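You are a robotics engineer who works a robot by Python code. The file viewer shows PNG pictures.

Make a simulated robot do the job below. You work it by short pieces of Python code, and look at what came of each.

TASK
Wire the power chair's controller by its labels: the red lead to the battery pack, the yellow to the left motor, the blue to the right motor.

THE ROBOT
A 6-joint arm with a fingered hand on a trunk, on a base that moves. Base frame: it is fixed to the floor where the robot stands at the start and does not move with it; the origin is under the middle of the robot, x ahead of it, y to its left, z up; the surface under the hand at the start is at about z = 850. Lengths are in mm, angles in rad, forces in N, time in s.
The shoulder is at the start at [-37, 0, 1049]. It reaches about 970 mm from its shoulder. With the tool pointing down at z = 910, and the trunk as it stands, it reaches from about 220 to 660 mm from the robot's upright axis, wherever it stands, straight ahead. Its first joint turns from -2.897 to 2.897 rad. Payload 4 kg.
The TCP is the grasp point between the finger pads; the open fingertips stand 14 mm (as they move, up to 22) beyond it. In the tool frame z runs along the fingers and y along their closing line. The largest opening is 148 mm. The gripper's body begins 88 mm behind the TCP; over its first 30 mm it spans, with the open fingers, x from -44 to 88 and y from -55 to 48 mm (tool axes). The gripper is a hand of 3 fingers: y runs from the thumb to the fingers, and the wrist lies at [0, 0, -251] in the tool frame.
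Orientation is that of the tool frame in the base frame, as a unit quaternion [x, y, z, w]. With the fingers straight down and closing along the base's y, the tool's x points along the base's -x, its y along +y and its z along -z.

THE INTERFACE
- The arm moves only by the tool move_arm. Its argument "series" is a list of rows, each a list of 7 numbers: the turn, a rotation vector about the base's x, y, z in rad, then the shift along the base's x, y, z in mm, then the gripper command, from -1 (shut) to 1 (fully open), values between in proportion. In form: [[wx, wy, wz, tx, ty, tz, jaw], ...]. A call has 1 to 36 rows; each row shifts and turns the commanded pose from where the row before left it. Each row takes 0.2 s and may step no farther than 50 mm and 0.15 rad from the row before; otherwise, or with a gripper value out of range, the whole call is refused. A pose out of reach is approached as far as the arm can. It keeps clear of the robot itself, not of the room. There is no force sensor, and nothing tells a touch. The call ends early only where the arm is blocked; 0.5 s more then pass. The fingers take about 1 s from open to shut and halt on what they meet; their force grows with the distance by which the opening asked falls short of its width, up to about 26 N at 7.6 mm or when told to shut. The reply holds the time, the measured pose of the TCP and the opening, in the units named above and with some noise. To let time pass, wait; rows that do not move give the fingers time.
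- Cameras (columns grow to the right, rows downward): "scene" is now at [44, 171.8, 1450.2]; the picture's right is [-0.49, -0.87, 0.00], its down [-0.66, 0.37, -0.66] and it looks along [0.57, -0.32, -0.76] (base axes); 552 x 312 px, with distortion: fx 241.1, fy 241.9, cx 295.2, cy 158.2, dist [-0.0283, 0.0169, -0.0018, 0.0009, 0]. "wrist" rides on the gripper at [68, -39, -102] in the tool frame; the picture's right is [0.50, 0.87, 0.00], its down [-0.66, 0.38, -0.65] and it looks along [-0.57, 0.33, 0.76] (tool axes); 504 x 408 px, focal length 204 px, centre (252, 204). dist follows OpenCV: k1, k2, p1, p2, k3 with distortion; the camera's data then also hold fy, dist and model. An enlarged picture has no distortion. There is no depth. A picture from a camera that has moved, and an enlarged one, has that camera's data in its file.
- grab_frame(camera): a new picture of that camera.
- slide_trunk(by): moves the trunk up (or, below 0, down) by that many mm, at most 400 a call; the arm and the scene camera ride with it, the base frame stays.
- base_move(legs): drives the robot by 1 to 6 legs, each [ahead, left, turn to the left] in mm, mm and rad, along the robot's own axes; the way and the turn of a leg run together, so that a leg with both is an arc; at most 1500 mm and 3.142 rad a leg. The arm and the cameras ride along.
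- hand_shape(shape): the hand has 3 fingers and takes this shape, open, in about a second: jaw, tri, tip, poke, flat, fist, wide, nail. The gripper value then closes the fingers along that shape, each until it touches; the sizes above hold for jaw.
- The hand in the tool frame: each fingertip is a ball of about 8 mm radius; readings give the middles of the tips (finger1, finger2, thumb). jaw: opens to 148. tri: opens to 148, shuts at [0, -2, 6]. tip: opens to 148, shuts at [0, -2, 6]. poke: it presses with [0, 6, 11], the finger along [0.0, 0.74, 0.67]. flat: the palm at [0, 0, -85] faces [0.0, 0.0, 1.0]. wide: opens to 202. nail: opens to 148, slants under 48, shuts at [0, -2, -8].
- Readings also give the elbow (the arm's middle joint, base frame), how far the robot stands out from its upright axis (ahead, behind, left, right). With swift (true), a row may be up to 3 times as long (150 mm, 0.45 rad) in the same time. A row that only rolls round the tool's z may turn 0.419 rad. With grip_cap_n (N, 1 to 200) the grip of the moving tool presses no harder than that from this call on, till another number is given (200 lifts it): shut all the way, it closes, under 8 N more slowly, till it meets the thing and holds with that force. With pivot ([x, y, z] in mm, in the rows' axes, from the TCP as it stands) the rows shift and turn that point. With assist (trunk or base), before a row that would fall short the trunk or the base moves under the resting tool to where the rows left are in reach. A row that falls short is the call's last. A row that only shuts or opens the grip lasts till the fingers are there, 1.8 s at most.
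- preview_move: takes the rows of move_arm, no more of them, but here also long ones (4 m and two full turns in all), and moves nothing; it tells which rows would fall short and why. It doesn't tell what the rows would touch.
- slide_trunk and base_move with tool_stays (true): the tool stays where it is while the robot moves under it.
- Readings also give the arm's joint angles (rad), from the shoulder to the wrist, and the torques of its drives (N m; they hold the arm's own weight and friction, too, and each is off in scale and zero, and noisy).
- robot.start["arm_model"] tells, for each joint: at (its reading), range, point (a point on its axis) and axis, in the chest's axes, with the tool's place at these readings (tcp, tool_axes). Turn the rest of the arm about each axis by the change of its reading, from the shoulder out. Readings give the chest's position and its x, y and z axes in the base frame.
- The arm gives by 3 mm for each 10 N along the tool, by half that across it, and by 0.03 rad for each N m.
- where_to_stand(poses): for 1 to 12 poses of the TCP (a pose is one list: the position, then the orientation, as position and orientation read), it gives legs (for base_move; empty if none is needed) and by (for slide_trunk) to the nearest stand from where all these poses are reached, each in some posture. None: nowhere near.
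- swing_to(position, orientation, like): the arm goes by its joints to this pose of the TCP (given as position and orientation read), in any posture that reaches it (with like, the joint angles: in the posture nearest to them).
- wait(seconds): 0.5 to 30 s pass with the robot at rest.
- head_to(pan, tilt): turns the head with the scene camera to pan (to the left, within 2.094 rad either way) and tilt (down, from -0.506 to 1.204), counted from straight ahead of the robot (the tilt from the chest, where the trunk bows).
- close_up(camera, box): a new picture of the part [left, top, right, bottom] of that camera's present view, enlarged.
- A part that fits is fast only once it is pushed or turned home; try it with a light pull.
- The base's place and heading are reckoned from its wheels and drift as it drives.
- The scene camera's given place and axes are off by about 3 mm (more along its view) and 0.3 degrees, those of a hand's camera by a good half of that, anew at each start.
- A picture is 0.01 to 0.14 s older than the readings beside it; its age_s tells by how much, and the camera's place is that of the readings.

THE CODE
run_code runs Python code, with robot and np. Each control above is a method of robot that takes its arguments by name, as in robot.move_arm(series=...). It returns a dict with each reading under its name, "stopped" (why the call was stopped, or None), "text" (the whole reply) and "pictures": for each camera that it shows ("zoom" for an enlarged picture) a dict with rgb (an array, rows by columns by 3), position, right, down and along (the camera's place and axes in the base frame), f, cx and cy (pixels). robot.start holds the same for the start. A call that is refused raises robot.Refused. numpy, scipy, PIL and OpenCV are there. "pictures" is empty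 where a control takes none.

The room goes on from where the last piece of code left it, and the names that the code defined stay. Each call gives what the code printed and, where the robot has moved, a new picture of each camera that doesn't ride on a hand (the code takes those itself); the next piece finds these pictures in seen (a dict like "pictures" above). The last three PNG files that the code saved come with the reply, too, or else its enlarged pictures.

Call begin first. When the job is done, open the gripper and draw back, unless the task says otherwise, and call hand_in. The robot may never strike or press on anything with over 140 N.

Request:
begin()

```text
The code runs in /workdir/runs/start0.
time_s: 0.0
position: [310.1, 284.4, 1196.7]
orientation: [0.0, 1.0, 0.0, 0.0]
width: 147.9
shape: jaw
fingertips: [[70.6, 41.2, 5.9], [-71.3, 40.6, 6.0], [0.0, -82.4, 6.8]]
joint angles: [-0.812, 0.044, 0.0, 1.396, -0.131, 1.576, -0.768]
joint torques: [-2.29, -8.78, -0.23, -4.21, 0.0, -0.04, -0.06]
elbow: [65.2, 39.2, 1407.9]
trunk travel left (down, up): [-200.0, 117.0]
robot x, y, heading: [-0.5, 3.1, 0.002]
stands out: [392.0, 309.0, 358.0, 260.0]
chest position: [-66.7, 1.3, 1053.6]
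chest axes: [[0.9839, 0.0, -0.1789], [0.0, 1.0, 0.0], [0.1789, 0.0, 0.9839]]
head pan, tilt: [-0.513, 0.855]
at 0 s; pictures: scene
```

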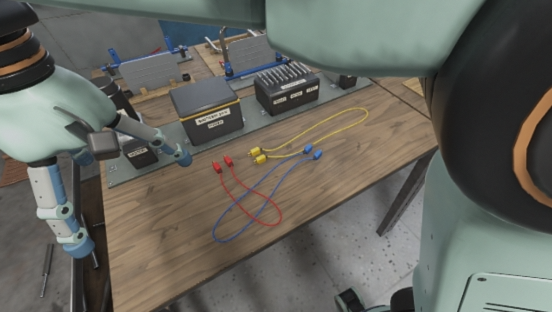

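```python
import json, cv2
from PIL import Image
print({k:v for k,v in robot.start.items() if k not in('pictures','text')})
print(robot.start['text'])
def save(p,name,s=1):
    im=Image.fromarray(p['rgb'])
    if s!=1: im=im.resize((int(im.width*s),int(im.height*s)),Image.LANCZOS)
    im.save(name)
r=robot.grab_frame(camera='wrist'); print(r['text']); 
print({k:v for k,v in r['pictures']['wrist'].items() if k!='rgb'})
save(r['pictures']['wrist'],'w.png',2)
r=robot.close_up(camera='scene',box=[100,40,380,200]); print(r['text'])
print({k:(v if k!='rgb' else v.shape) for k,v in r['pictures']['zoom'].items()})
save(r['pictures']['zoom'],'z.png')
```

```text
{'stopped': None, 'time_s': 0.0, 'position': [310.1, 284.4, 1196.7], 'orientation': [0.0, 1.0, 0.0, 0.0], 'width': 147.9, 'shape': 'jaw', 'fingertips': [[70.6, 41.2, 5.9], [-71.3, 40.6, 6.0], [0.0, -82.4, 6.8]], 'joint angles': [-0.812, 0.044, 0.0, 1.396, -0.131, 1.576, -0.768], 'joint torques': [-2.29, -8.78, -0.23, -4.21, 0.0, -0.04, -0.06], 'elbow': [65.2, 39.2, 1407.9], 'trunk travel left (down, up)': [-200.0, 117.0], 'robot x, y, heading': [-0.5, 3.1, 0.002], 'stands out': [392.0, 309.0, 358.0, 260.0], 'chest position': [-66.7, 1.3, 1053.6], 'chest axes': [[0.9839, 0.0, -0.1789], [0.0, 1.0, 0.0], [0.1789, 0.0, 0.9839]], 'head pan, tilt': [-0.513, 0.855], 'arm_model': {'at': [-0.81193, 0.04398, 0.0, 1.39591, -0.13055, 1.5769, -0.7676], 'range': [[-2.86234, 2.86234], [-1.46608, 2.05949], [0.0, 0.0], [0.03491, 2.56563], [-2.86234, 2.86234], [-2.00713, 2.00713], [-3.00197, 3.00197]], 'point': [[30.0, 0.0, -167.5], [30.0, 0.0, 0.0], [33.4, 3.6, 112.2], [67.5, 39.5, 372.4], [139.5, 115.5, 424.5], [299.8, 284.5, 455.2], [312.4, 284.5, 386.3]], 'axis': [[0.0, 0.0, -1.0], [-0.7256, 0.6881, 0.0], [0.0, 0.0, 0.0], [-0.7256, 0.6881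, 0.0], [0.6822, 0.7194, 0.1306], [-0.7078, 0.6946, -0.129], [0.1794, 0.0, -0.9838]], 'slides': [False, False, False, False, False, False, False], 'tcp': [344.8, 284.5, 208.6], 'tool_axes': [[-0.9838, 0.0002, -0.1794], [0.0002, 1.0, 0.0001], [0.1794, 0.0, -0.9838]]}}
time_s: 0.0
position: [310.1, 284.4, 1196.7]
orientation: [0.0, 1.0, 0.0, 0.0]
width: 147.9
shape: jaw
fingertips: [[70.6, 41.2, 5.9], [-71.3, 40.6, 6.0], [0.0, -82.4, 6.8]]
joint angles: [-0.812, 0.044, 0.0, 1.396, -0.131, 1.576, -0.768]
joint torques: [-2.29, -8.78, -0.23, -4.21, 0.0, -0.04, -0.06]
elbow: [65.2, 39.2, 1407.9]
trunk travel left (down, up): [-200.0, 117.0]
robot x, y, heading: [-0.5, 3.1, 0.002]
stands out: [392.0, 309.0, 358.0, 260.0]
chest position: [-66.7, 1.3, 1053.6]
chest axes: [[0.9839, 0.0, -0.1789], [0.0, 1.0, 0.0], [0.1789, 0.0, 0.9839]]
head pan, tilt: [-0.513, 0.855]
taken
{'position': array([ 243.5,  246.5, 1300. ]), 'right': array([-0.4991,  0.8665, -0.0009]), 'down': array([0.6552, 0.3782, 0.654 ]), 'along': array([ 0.567 ,  0.3258, -0.7566]), 'f': 203.5, 'cx': 252.0, 'cy': 204.0, 'age_s': 0.021}
1.95 times; it has an f, cx and cy of its own
{'position': array([  44. ,  171.8, 1450.2]), 'right': array([-0.4913, -0.871 ,  0.    ]), 'down': array([-0.6576,  0.371 , -0.6556]), 'along': array([ 0.5711, -0.3221, -0.7551]), 'f': 469.8, 'cx': 385.9, 'cy': 231.5, 'age_s': 0.02, 'rgb': (315, 552, 3)}
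at 0 s; pictures: w.png, z.png
```

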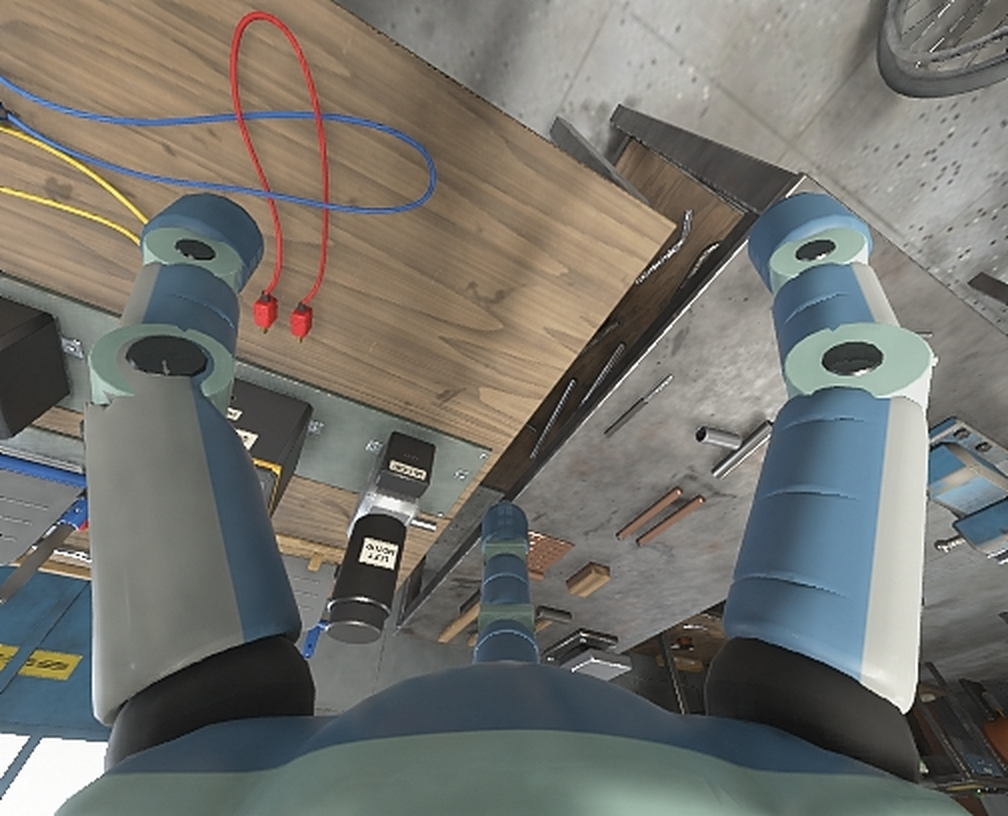

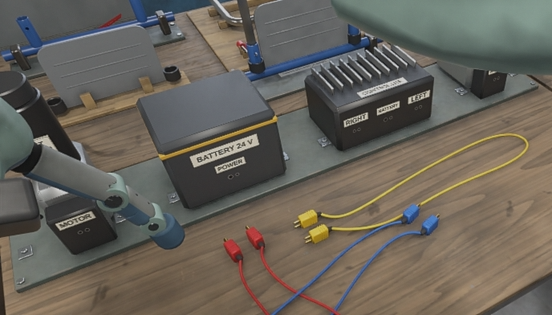

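```python
def zoom(cam,box,name,s=1):
    r=robot.close_up(camera=cam,box=box); p=r['pictures']['zoom']; save(p,name,s); return p
z1=zoom('scene',[245,65,335,120],'z1.png',2)
z2=zoom('scene',[200,135,290,185],'z2.png',2)
z3=zoom('scene',[170,95,260,150],'z3.png',2)
```

```text
at 0 s; pictures: z1.png, z2.png, z3.png
```

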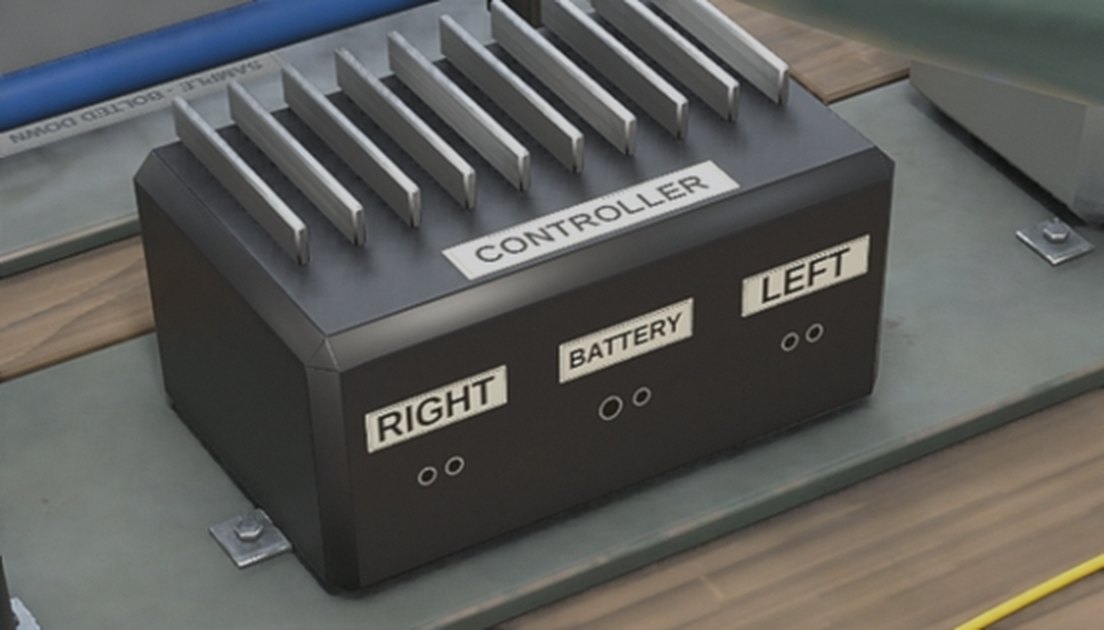

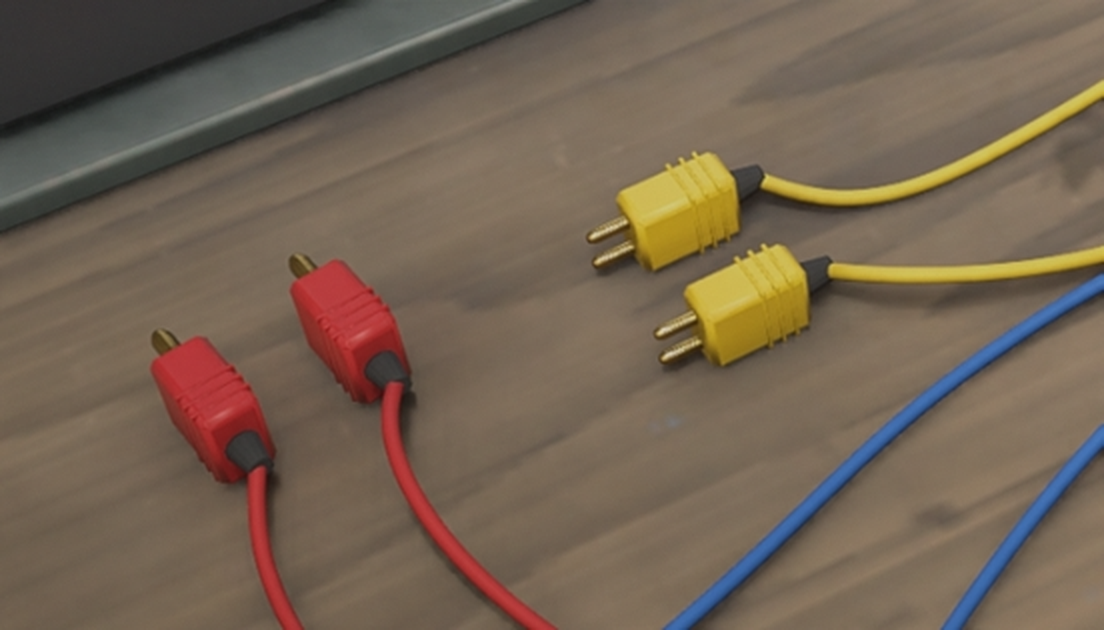

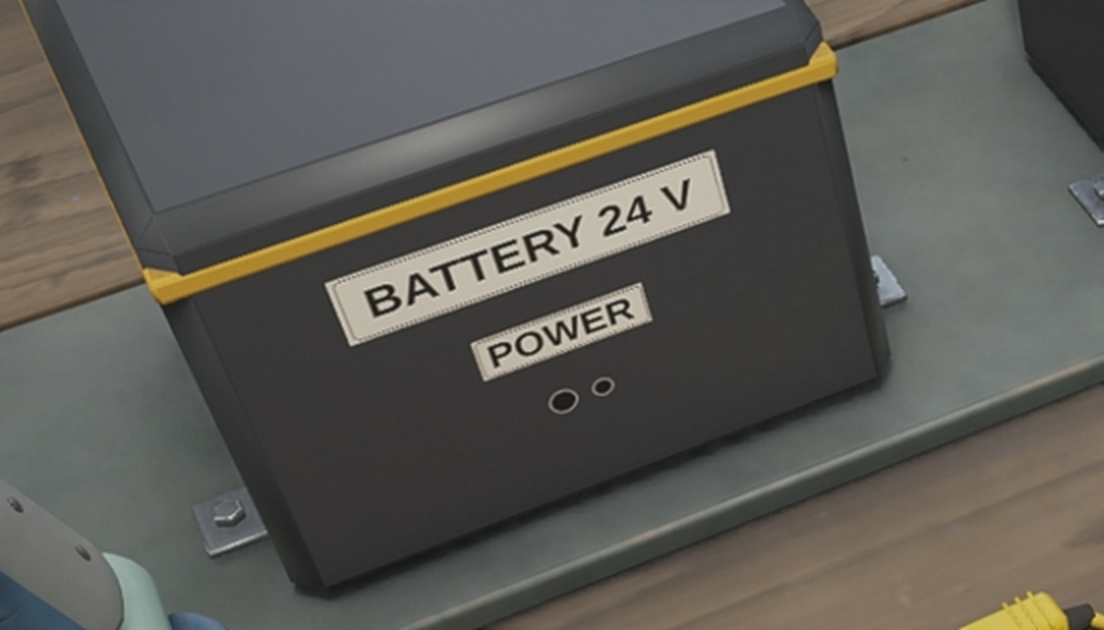

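```python
from scipy.spatial.transform import Rotation as Rot
np.set_printoptions(precision=2,suppress=True,linewidth=160)
def ray(p,u,v,s=1):
    # u,v in picture scaled by s
    u=(u+0.5)/s-0.5; v=(v+0.5)/s-0.5
    if p.get('dist') is not None and np.any(np.array(p['dist'])!=0):
        K=np.array([[p['f'],0,p['cx']],[0,p.get('fy',p['f']),p['cy']],[0,0,1.]])
        x,y=cv2.undistortPoints(np.array([[[u,v]]],float),K,np.array(p['dist'],float))[0,0]
    else:
        x=(u-p['cx'])/p['f']; y=(v-p['cy'])/p.get('fy',p['f'])
    d=np.array(p['along'])+x*np.array(p['right'])+y*np.array(p['down'])
    return np.array(p['position'],float),d/np.linalg.norm(d)
def onz(p,u,v,z,s=1):
    o,d=ray(p,u,v,s); return o+d*(z-o[2])/d[2]
def tri(rays):
    A=np.zeros((3,3));b=np.zeros(3)
    for o,d in rays:
        M=np.eye(3)-np.outer(d,d);A+=M;b+=M@o
    x=np.linalg.solve(A,b)
    return x,[float(np.linalg.norm(np.cross(x-o,d))) for o,d in rays]
print({k:v for k,v in robot.start['pictures']['scene'].items() if k!='rgb'})
for nm,p,u,v,z in [('red1',z2,210,400,862),('red2',z2,350,325,862),('y1',z2,680,210,862),('y2',z2,750,305,862),('batt bl',z3,325,590,858),('batt br',z3,878,378,858),('ctl bl',z1,358,590,858),('ctl br',z1,872,395,858)]:
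    print(nm,onz(p,u,v,z,2))
z4=zoom('scene',[270,125,360,175],'z1.png',2)
z5=zoom('scene',[100,125,190,180],'z2.png',2)
z6=zoom('scene',[310,55,400,110],'z3.png',2)
```

```text
{'position': array([  44. ,  171.8, 1450.2]), 'right': array([-0.49, -0.87,  0.  ]), 'down': array([-0.66,  0.37, -0.66]), 'along': array([ 0.57, -0.32, -0.76]), 'f': 241.1, 'cx': 295.2, 'cy': 158.2, 'fy': 241.9, 'dist': array([-0.03,  0.02, -0.  ,  0.  ,  0.  ]), 'model': 'radial', 'age_s': 0.02}
red1 [577.64 153.4  862.  ]
red2 [584.24 113.68 862.  ]
y1 [579.55  21.98 862.  ]
y2 [539.    19.38 862.  ]
batt bl [705.11 191.48 858.  ]
batt br [712.44  13.32 858.  ]
ctl bl [ 717.2  -109.86  858.  ]
ctl br [ 724.8  -319.62  858.  ]
at 0 s; pictures: z1.png, z2.png, z3.png
```

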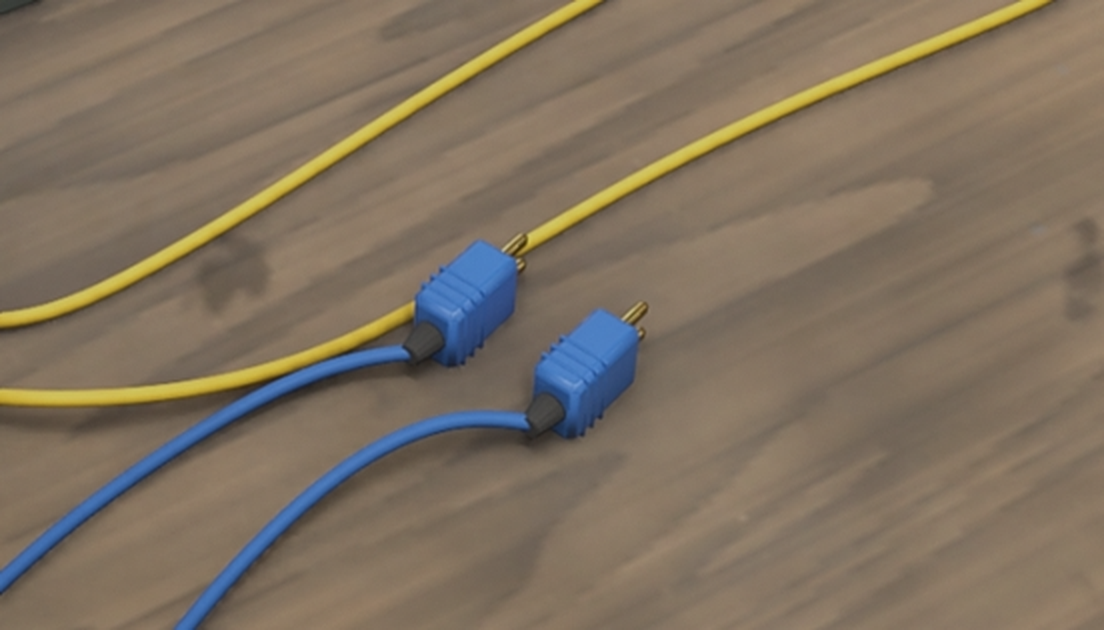

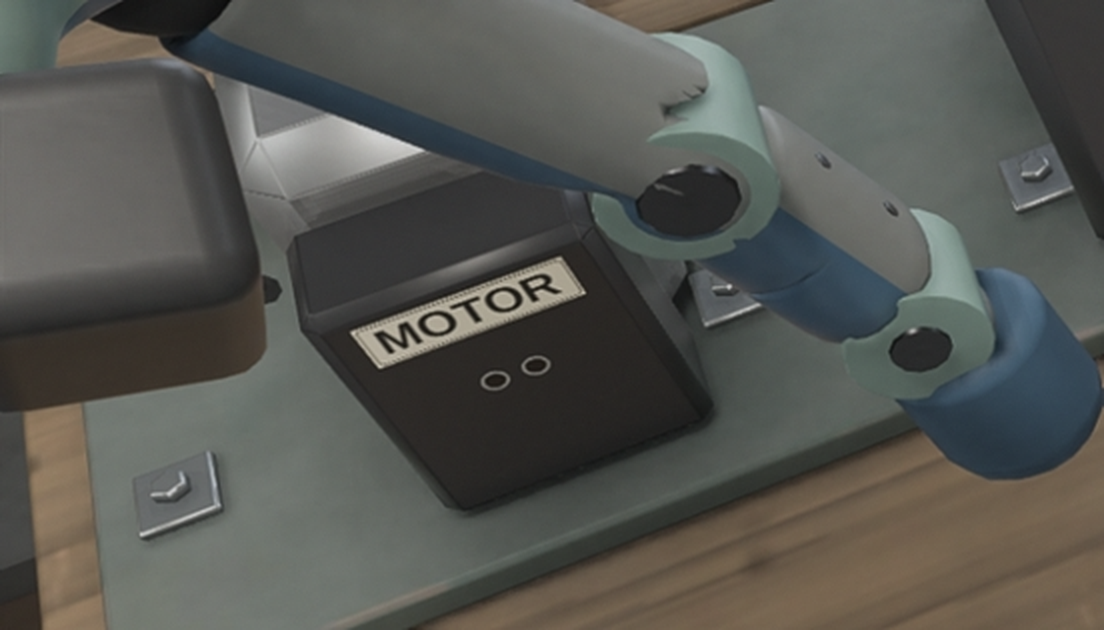

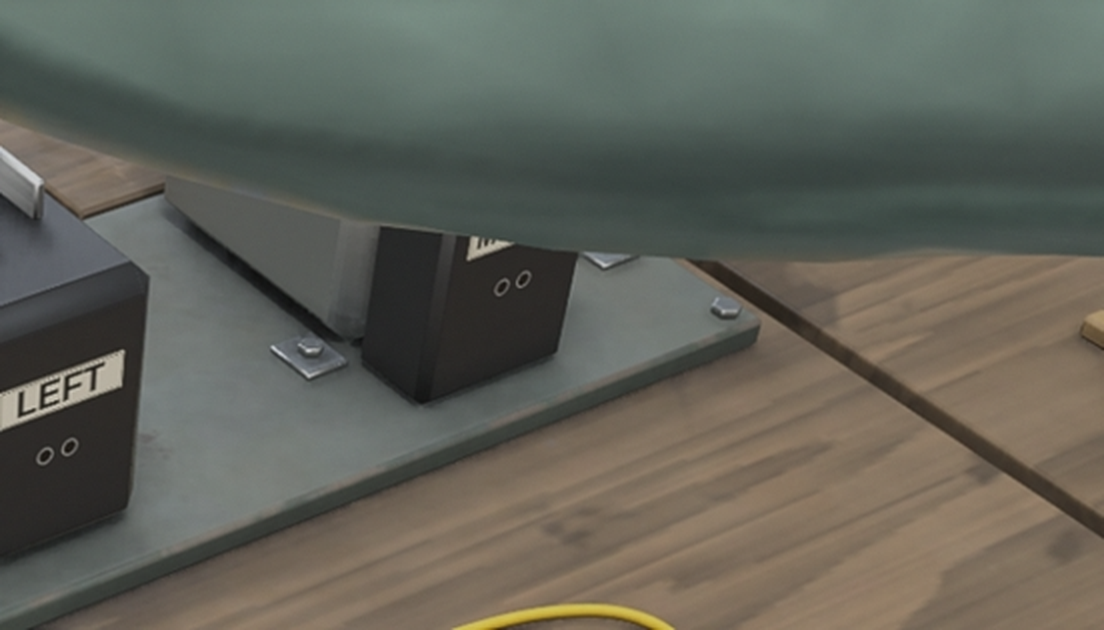

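```python
for sh in ['jaw','tip','nail']:
    r=robot.hand_shape(shape=sh)
    for j in [-0.3,-0.5,-0.6,-0.7,-0.8,-1]:
        r=robot.move_arm(series=[[0,0,0,0,0,0,j]])
        print(sh,j,r['width'],r['fingertips'],r['time_s'])
        if j==-0.7:
            save(robot.grab_frame(camera='wrist')['pictures']['wrist'],f'{sh}.png',2)
```

```text
jaw -0.3 47.7 [[25.7, 14.0, 5.4], [-25.0, 14.4, 5.7], [-0.2, -32.4, 6.3]] 3.2
jaw -0.5 35.5 [[23.0, 13.0, 6.9], [-23.0, 13.6, 5.7], [0.2, -26.8, 6.5]] 4.2
jaw -0.6 29.8 [[18.1, 11.7, 5.0], [-18.3, 10.4, 5.4], [-0.1, -22.5, 5.5]] 5.1
jaw -0.7 22.2 [[13.7, 7.7, 5.9], [-14.5, 8.0, 5.1], [-0.1, -17.0, 4.7]] 6.2
jaw -0.8 14.8 [[9.2, 4.8, 3.1], [-9.6, 4.8, 4.7], [-0.4, -12.8, 4.6]] 7.2
jaw -1 0.2 [[6.6, 3.4, 6.2], [-5.9, 3.8, 5.9], [-1.0, -5.9, 6.0]] 8.3
tip -0.3 52.4 [[28.9, 17.0, 5.7], [-27.6, 15.4, 6.1], [-0.5, -34.2, 6.2]] 11.8
tip -0.5 35.3 [[22.5, 12.3, 5.3], [-22.1, 12.8, 6.5], [0.6, -26.4, 6.8]] 13.1
tip -0.6 27.5 [[15.4, 8.4, 3.4], [-15.9, 9.7, 4.3], [-0.5, -19.4, 5.0]] 13.9
tip -0.7 20.8 [[13.6, 8.6, 4.9], [-13.8, 8.1, 5.5], [0.5, -18.1, 4.8]] 14.9
tip -0.8 15.8 [[9.1, 5.3, 3.7], [-8.7, 4.9, 4.6], [-0.3, -13.1, 3.9]] 16.0
tip -1 0.0 [[4.6, 2.5, 7.5], [-5.9, 2.8, 7.2], [1.6, -6.0, 6.5]] 17.1
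nail -0.3 51.2 [[28.6, 16.4, -6.0], [-29.3, 16.8, -5.8], [-0.5, -33.8, -4.5]] 20.6
nail -0.5 38.0 [[22.8, 13.0, -8.8], [-22.9, 12.6, -7.7], [0.0, -27.8, -7.8]] 21.6
nail -0.6 27.1 [[18.7, 11.0, -8.0], [-19.3, 11.0, -9.7], [-0.5, -22.6, -8.1]] 22.7
nail -0.7 19.6 [[13.5, 7.0, -10.1], [-12.4, 6.9, -10.6], [0.1, -16.8, -10.5]] 23.6
nail -0.8 13.0 [[11.3, 6.8, -8.8], [-11.2, 6.6, -8.9], [-0.2, -13.8, -8.4]] 24.6
nail -1 0.1 [[6.0, 3.8, -9.1], [-5.6, 4.9, -8.1], [-0.6, -5.6, -8.1]] 25.7
at 26 s; pictures: scene, jaw.png, tip.png, nail.png
```

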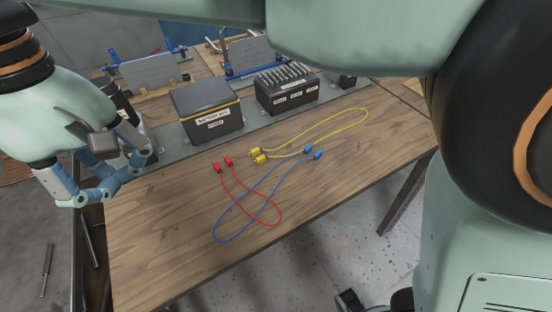

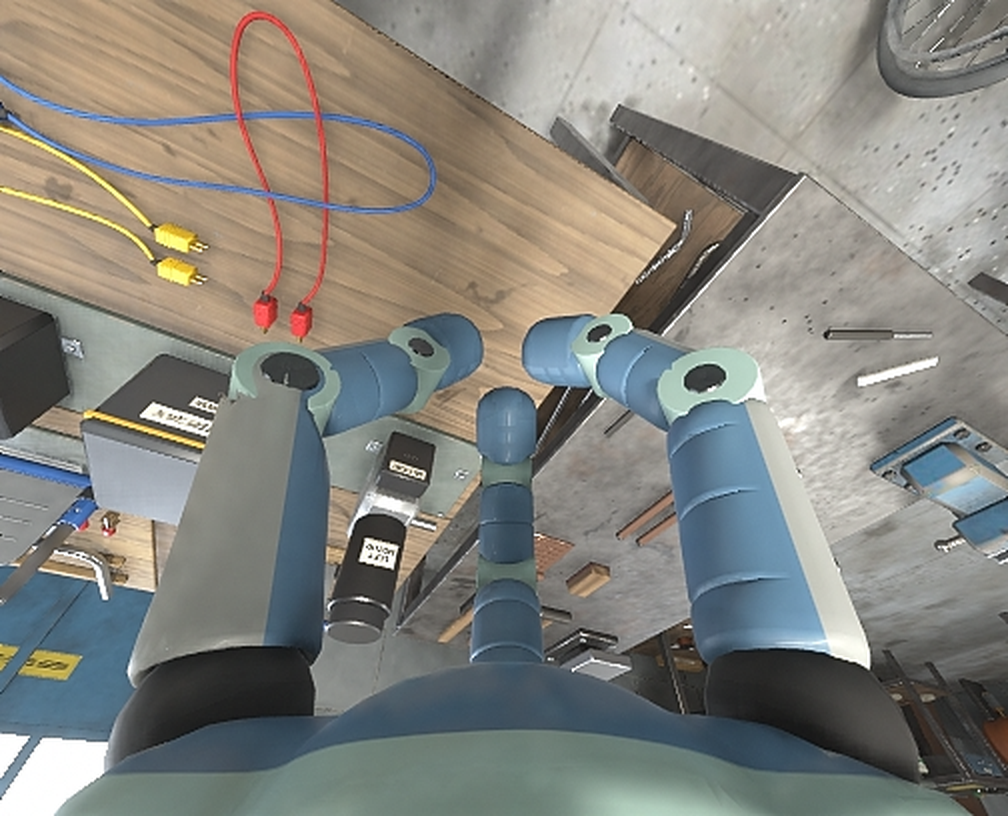

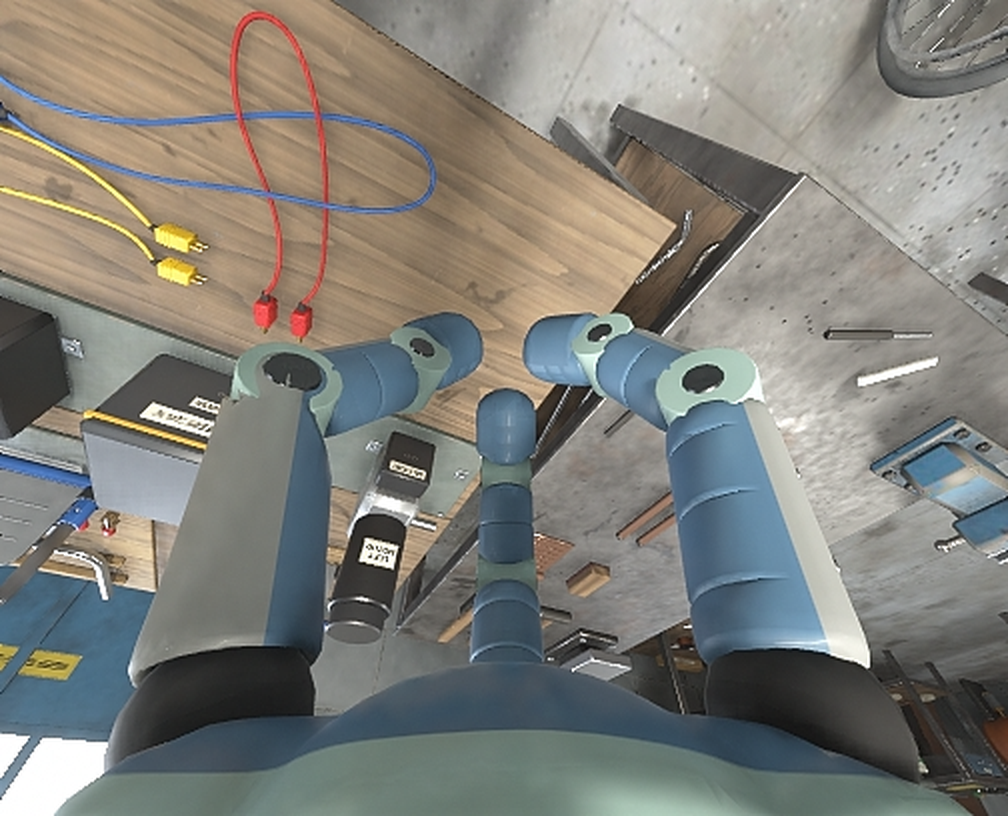

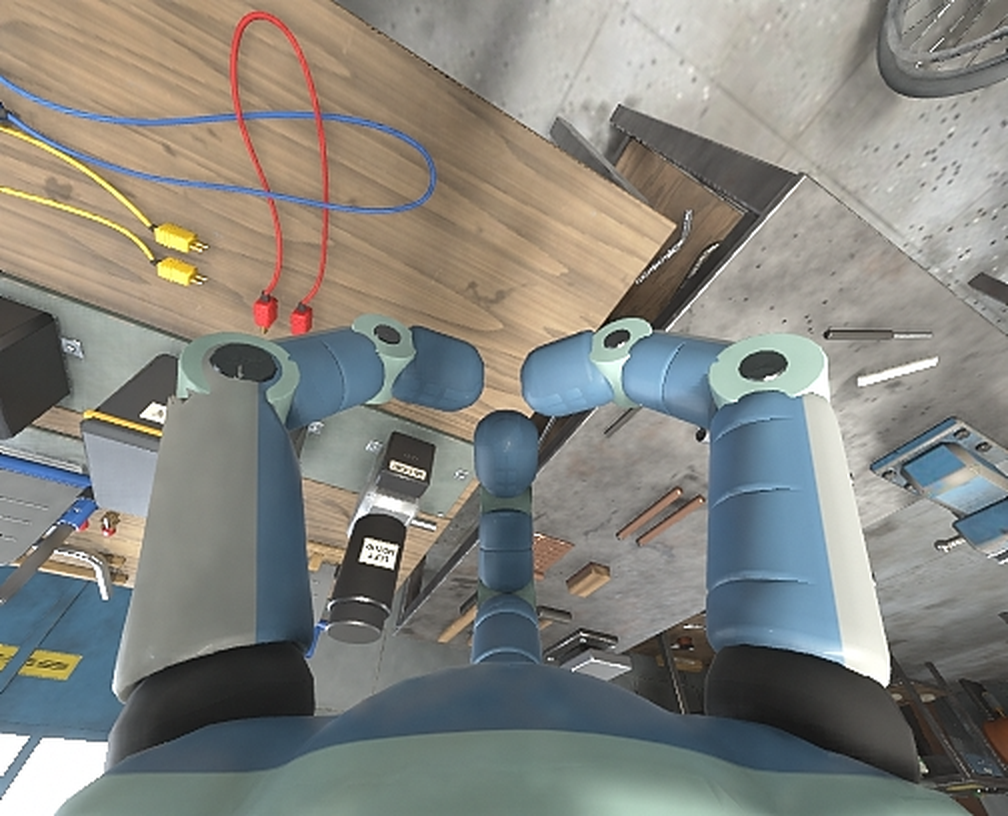

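```python
r=robot.hand_shape(shape='jaw')
P=[];Q=[]
for i in range(6):
    r=robot.wait(seconds=0.5);P.append(r['position']);Q.append(r['orientation'])
print(np.array(P)); print(Q)
print(r['text'])
print(json.dumps(robot.start['arm_model']))
r=robot.head_to(pan=0.0,tilt=1.2)
print(r['pictures'].keys())
save(robot.grab_frame(camera='scene')['pictures']['scene'],'a.png',2)
r=robot.head_to(pan=-0.9,tilt=1.1)
save(robot.grab_frame(camera='scene')['pictures']['scene'],'b.png',2)
r=robot.head_to(pan=0.7,tilt=1.0)
save(robot.grab_frame(camera='scene')['pictures']['scene'],'c.png',2)
r=robot.head_to(pan=-0.3,tilt=0.75)
```

```text
[[ 310.1  284.4 1196.7]
 [ 310.1  284.4 1196.7]
 [ 310.1  284.4 1196.7]
 [ 310.1  284.4 1196.7]
 [ 310.1  284.4 1196.7]
 [ 310.1  284.4 1196.7]]
[[0.0, 1.0, 0.0, 0.0], [0.0, 1.0, 0.0, 0.0], [0.0, 1.0, 0.0, 0.0], [0.0, 1.0, 0.0, 0.0], [0.0, 1.0, 0.0, 0.0], [0.0, 1.0, 0.0, 0.0]]
time_s: 29.7
position: [310.1, 284.4, 1196.7]
orientation: [0.0, 1.0, 0.0, 0.0]
width: 146.9
shape: jaw
fingertips: [[71.1, 40.4, 6.9], [-71.0, 41.2, 5.6], [-0.5, -82.0, 6.4]]
joint angles: [-0.812, 0.044, 0.0, 1.396, -0.131, 1.576, -0.768]
joint torques: [-2.35, -8.85, -0.27, -4.17, -0.02, -0.03, -0.03]
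elbow: [65.2, 39.2, 1407.9]
trunk travel left (down, up): [-200.0, 117.0]
robot x, y, heading: [-0.5, 3.1, 0.002]
stands out: [392.0, 309.0, 358.0, 260.0]
chest position: [-66.7, 1.3, 1053.6]
chest axes: [[0.9839, 0.0, -0.1789], [0.0, 1.0, 0.0], [0.1789, 0.0, 0.9839]]
head pan, tilt: [-0.513, 0.855]
{"at": [-0.81193, 0.04398, 0.0, 1.39591, -0.13055, 1.5769, -0.7676], "range": [[-2.86234, 2.86234], [-1.46608, 2.05949], [0.0, 0.0], [0.03491, 2.56563], [-2.86234, 2.86234], [-2.00713, 2.00713], [-3.00197, 3.00197]], "point": [[30.0, 0.0, -167.5], [30.0, 0.0, 0.0], [33.4, 3.6, 112.2], [67.5, 39.5, 372.4], [139.5, 115.5, 424.5], [299.8, 284.5, 455.2], [312.4, 284.5, 386.3]], "axis": [[0.0, 0.0, -1.0], [-0.7256, 0.6881, 0.0], [0.0, 0.0, 0.0], [-0.7256, 0.6881, 0.0], [0.6822, 0.7194, 0.1306], [-0.7078, 0.6946, -0.129], [0.1794, 0.0, -0.9838]], "slides": [false, false, false, false, false, false, false], "tcp": [344.8, 284.5, 208.6], "tool_axes": [[-0.9838, 0.0002, -0.1794], [0.0002, 1.0, 0.0001], [0.1794, 0.0, -0.9838]]}
dict_keys([])
at 36 s; pictures: scene, a.png, b.png, c.png
```

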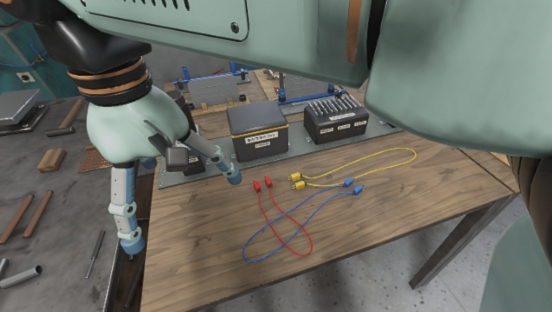

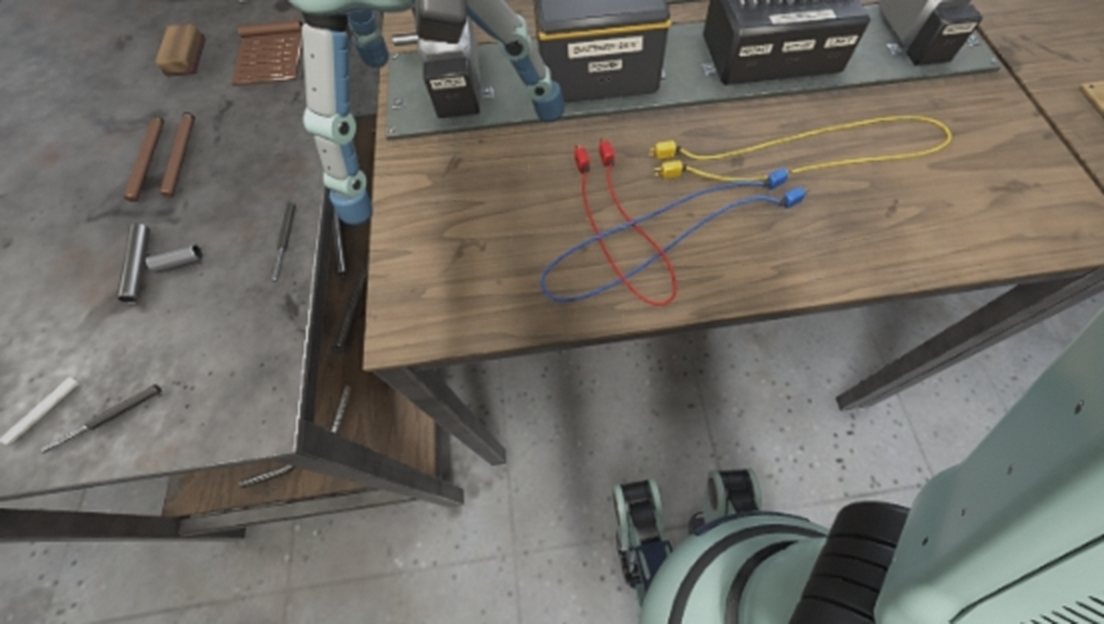

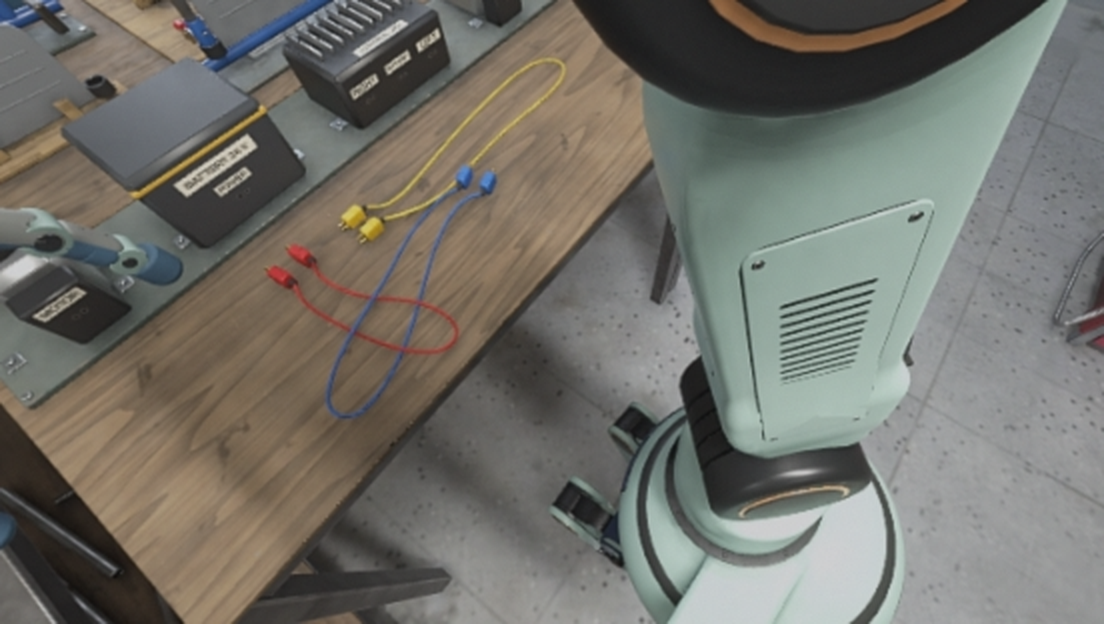

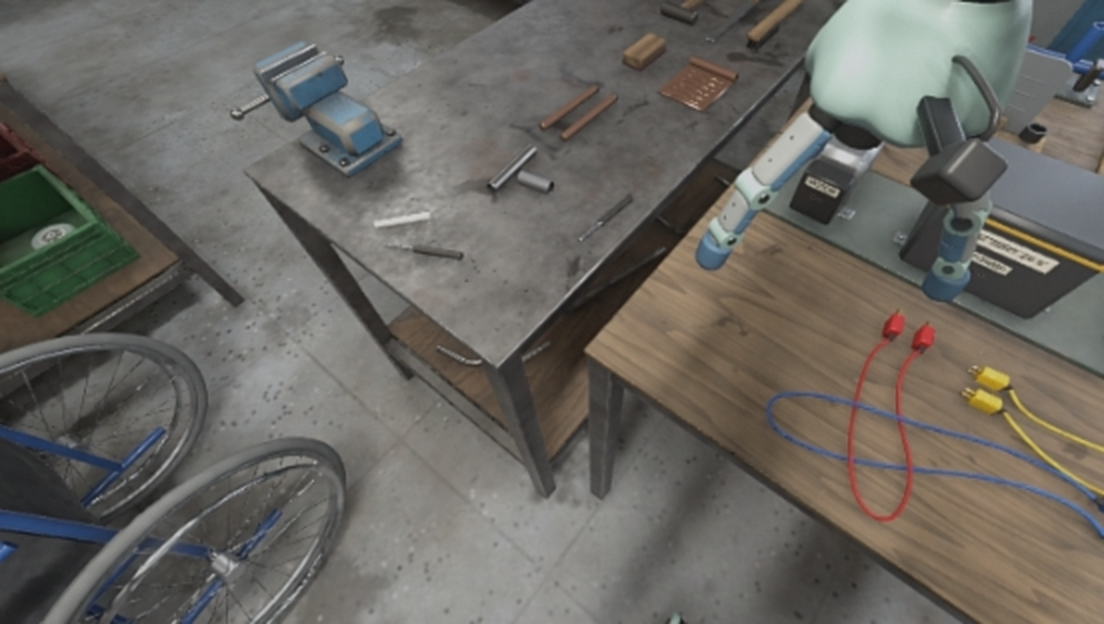

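```python
S={'r':r,'jaw':1.0}
def upd(r):
    if 'position' in r: S['r']=r
    return r
def pose():
    r=S['r']; return np.array(r['position'],float),Rot.from_quat(r['orientation'])
def rows_to(p0,R0,p1,R1,jaw,step=30,astep=0.12):
    rv=(R1*R0.inv()).as_rotvec(); d=np.array(p1,float)-p0
    n=int(max(1,np.ceil(np.linalg.norm(d)/step),np.ceil(np.linalg.norm(rv)/astep)))
    return [list(map(float,list(rv/n)+list(d/n)+[jaw])) for _ in range(n)]
def run(rows,**kw):
    for i in range(0,len(rows),36):
        r=upd(robot.move_arm(series=rows[i:i+36],**kw))
        if r['stopped']: print('STOPPED',r['stopped']); break
    return r
def st(r=None):
    r=r or S['r']
    print('t',r['time_s'],'p',r['position'],'q',r['orientation'],'w',r['width'],'j',r['joint angles'],'base',r['robot x, y, heading'],'trunk',r['trunk travel left (down, up)'])
def goto(p1,R1=None,jaw=None,step=30,astep=0.12,quiet=False,**kw):
    p0,R0=pose()
    if R1 is None: R1=R0
    if jaw is not None: S['jaw']=jaw
    r=run(rows_to(p0,R0,p1,R1,S['jaw'],step,astep),**kw)
    p,R=pose()
    if not quiet: print('goto err',p-np.array(p1),np.degrees((R*R1.inv()).as_rotvec()),'j',r['joint angles'],'w',r['width'])
    return r
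def prev(p1,R1):
    p0,R0=pose()
    r=robot.preview_move(series=rows_to(p0,R0,p1,R1,S['jaw'],60,0.2)); print(r['text']); return r
R0=Rot.from_quat([0,1,0,0])
def Rz(d): return Rot.from_euler('z',d,degrees=True)
def Ry(d): return Rot.from_euler('y',d,degrees=True)
def Rx(d): return Rot.from_euler('x',d,degrees=True)
def wpic(name=None,s=2):
    p=robot.grab_frame(camera='wrist')['pictures']['wrist']
    p['tcp']=pose()
    if name: save(p,name,s)
    return p
def spic(name=None,s=2):
    p=robot.grab_frame(camera='scene')['pictures']['scene']
    if name: save(p,name,s)
    return p
def proj(p,X,s=1):
    X=np.atleast_2d(X)-np.array(p['position'])
    x=X@np.array(p['right']);y=X@np.array(p['down']);z=X@np.array(p['along'])
    x=x/z;y=y/z
    if p.get('dist') is not None:
        k1,k2,p1,p2,k3=p['dist']; r2=x*x+y*y; f=1+k1*r2+k2*r2*r2+k3*r2**3
        x,y=x*f+2*p1*x*y+p2*(r2+2*x*x),y*f+p1*(r2+2*y*y)+2*p2*x*y
    u=p['f']*x+p['cx'];v=p.get('fy',p['f'])*y+p['cy']
    return np.stack([(u+.5)*s-.5,(v+.5)*s-.5],-1)
goto([500,120,1100],Rz(-30)*R0)
goto([560,100,990],Rz(-30)*R0)
st()
wa=wpic('a.png')
```

```text
goto err [-0.9 -0.4  2. ] [0.25 0.05 0.09] j [-0.243, 0.291, 0.0, 1.251, -0.038, 1.422, -0.805] w 146.9
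goto err [ 1.   1.  -1.7] [-0.22  0.06  0.2 ] j [-0.18, 0.511, 0.0, 1.206, -0.037, 1.248, -0.862] w 146.9
t 39.9 p [561.0, 101.0, 988.3] q [0.257, 0.966, -0.002, 0.0] w 146.9 j [-0.18, 0.511, 0.0, 1.206, -0.037, 1.248, -0.862] base [-0.5, 3.1, 0.002] trunk [-200.0, 117.0]
at 40 s; pictures: scene, a.png
```

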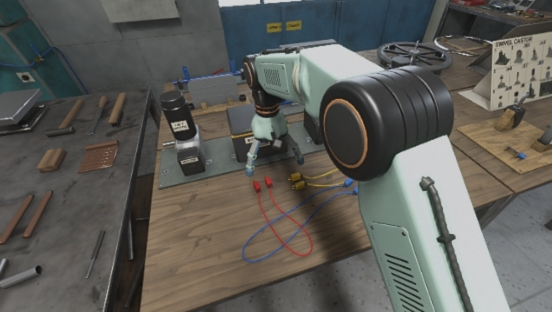

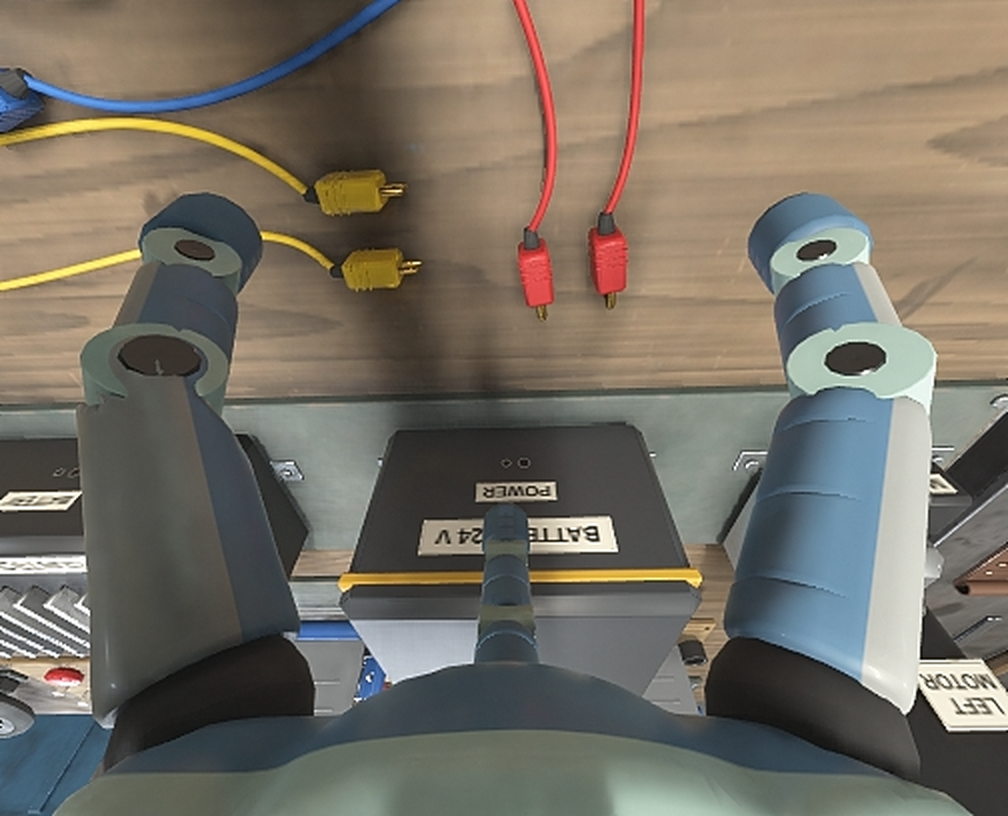

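```python
r=upd(robot.wait(seconds=1)); st()
def wz(center,half=42,name=None,s=2,cam='wrist'):
    # center: 3D point or pixel
    p=robot.grab_frame(camera=cam)['pictures'][cam]
    c=np.array(center,float)
    if len(c)==3: c=proj(p,c)[0]
    H,W=p['rgb'].shape[:2]
    hh=half*H/W
    c[0]=np.clip(c[0],half,W-half);c[1]=np.clip(c[1],hh,H-hh)
    z=robot.close_up(camera=cam,box=[int(round(v)) for v in [c[0]-half,c[1]-hh,c[0]+half,c[1]+hh]])['pictures']['zoom']
    z['tcp']=pose()
    if name: save(z,name,s)
    return z
A1=wz([286,134],42,'a.png'); A2=wz([184,116],42,'b.png'); A3=wz([257,232],42,'c.png')
print({k:(v if k!='rgb' else v.shape) for k,v in A1.items()})
```

```text
t 40.9 p [560.6, 101.2, 988.6] q [0.257, 0.966, -0.002, 0.0] w 146.9 j [-0.18, 0.51, 0.0, 1.21, -0.038, 1.246, -0.86] base [-0.5, 3.1, 0.002] trunk [-200.0, 117.0]
{'position': array([ 484. ,  100.5, 1090.6]), 'right': array([-0.,  1., -0.]), 'down': array([0.76, 0.  , 0.65]), 'along': array([ 0.65, -0.  , -0.76]), 'f': 1221.0, 'cx': 48.0, 'cy': 624.0, 'age_s': 0.043, 'rgb': (408, 504, 3), 'tcp': (array([560.6, 101.2, 988.6]), Rotation.from_matrix(array([[-0.87,  0.5 , -0.  ],
                            [ 0.5 ,  0.87, -0.  ],
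                            [-0.  , -0.  , -1.  ]])))}
at 41 s; pictures: scene, a.png, b.png, c.png
```

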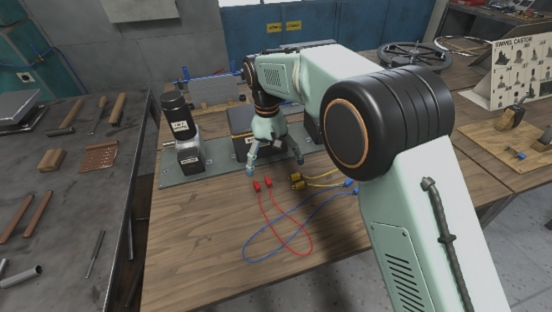

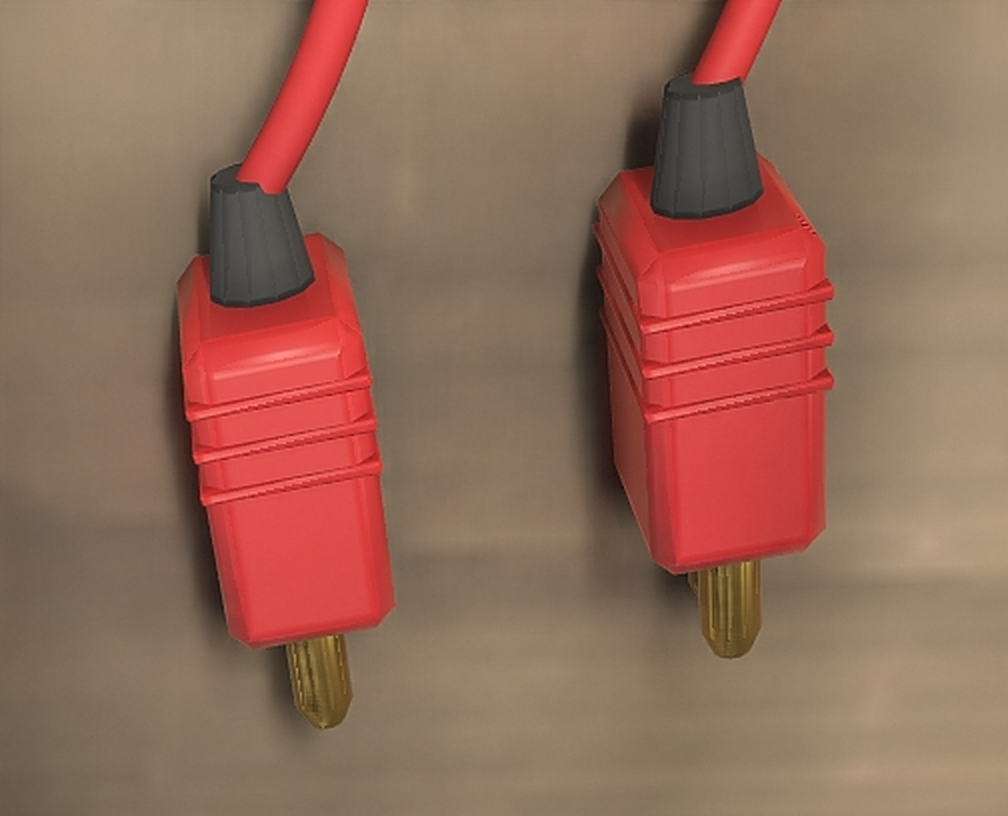

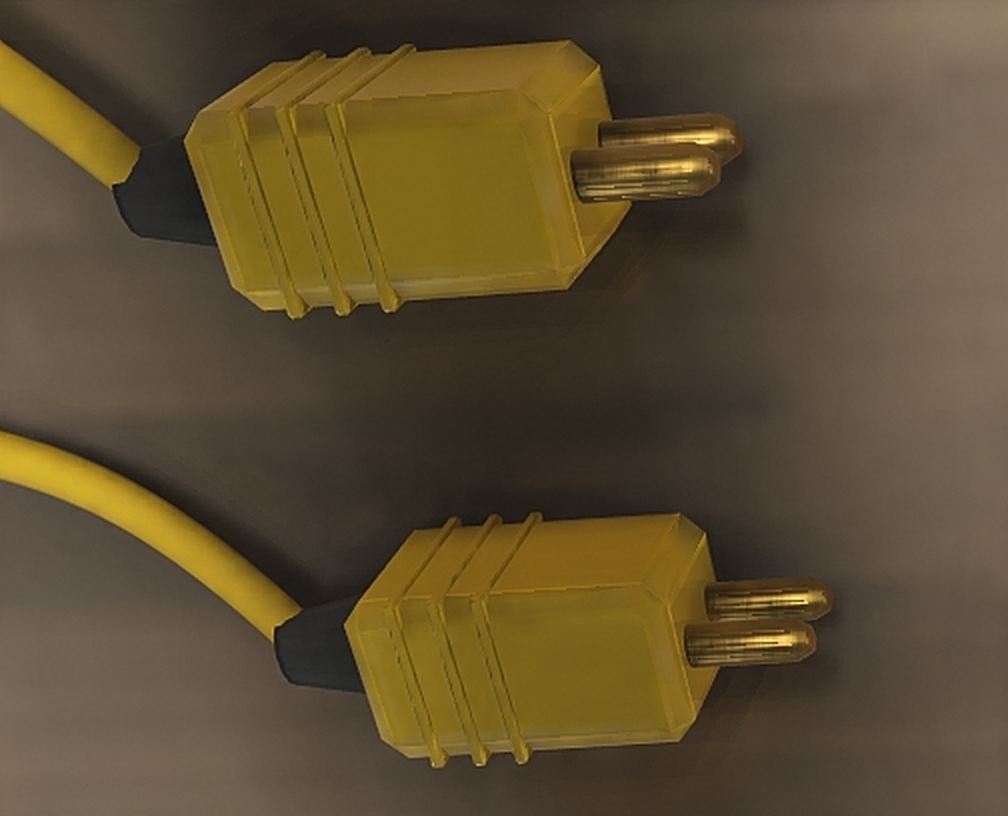

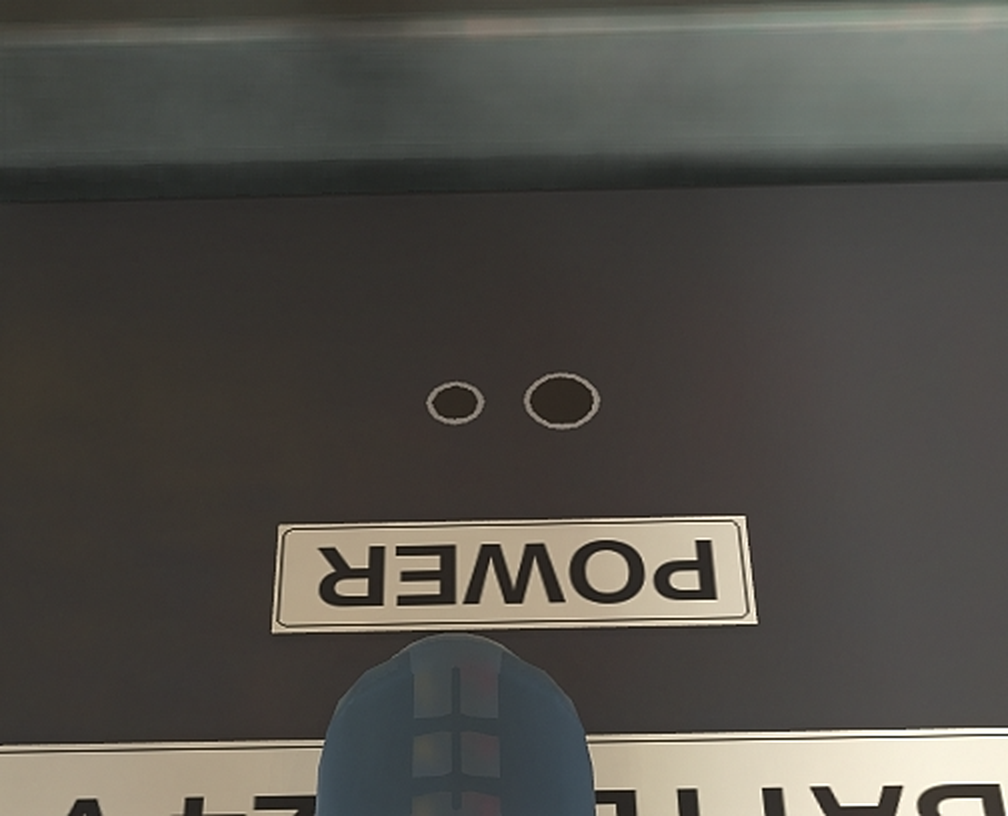

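```python
S['cp']=np.array([560.9,100.4,988.0]); S['cR']=Rot.from_rotvec(np.radians([-0.25,-0.05,-0.09]))*Rz(-30)*R0
def goto(p1,R1=None,jaw=None,step=30,astep=0.12,quiet=False,settle=0.5,**kw):
    p0,R0_=S['cp'],S['cR']
    if R1 is None: R1=R0_
    if p1 is None: p1=p0
    if jaw is not None: S['jaw']=jaw
    r=run(rows_to(p0,R0_,p1,R1,S['jaw'],step,astep),**kw)
    if r['stopped']:
        print(r['text']); S['cp'],S['cR']=pose(); return r
    S['cp'],S['cR']=np.array(p1,float),R1
    if settle: r=upd(robot.wait(seconds=settle))
    p,R=pose()
    if not quiet: print('at',p,'err',p-np.array(p1),np.degrees((R*R1.inv()).as_rotvec()),'j',r['joint angles'],'w',r['width'])
    return r
goto([540,-20,1000],Rz(10)*R0)
wb=wpic()
B1=wz([582,133,865],42,'a.png'); B2=wz([560,20,865],46,'b.png'); B3=wz([708,104,905],42,'c.png')
```

```text
at [ 539.4  -19.7 1001.3] err [-0.6  0.3  1.3] [0.  0.  0.1] j [0.038, 0.41, 0.0, 1.342, 0.007, 1.208, -1.787] w 146.9
at 43 s; pictures: scene, a.png, b.png, c.png
```

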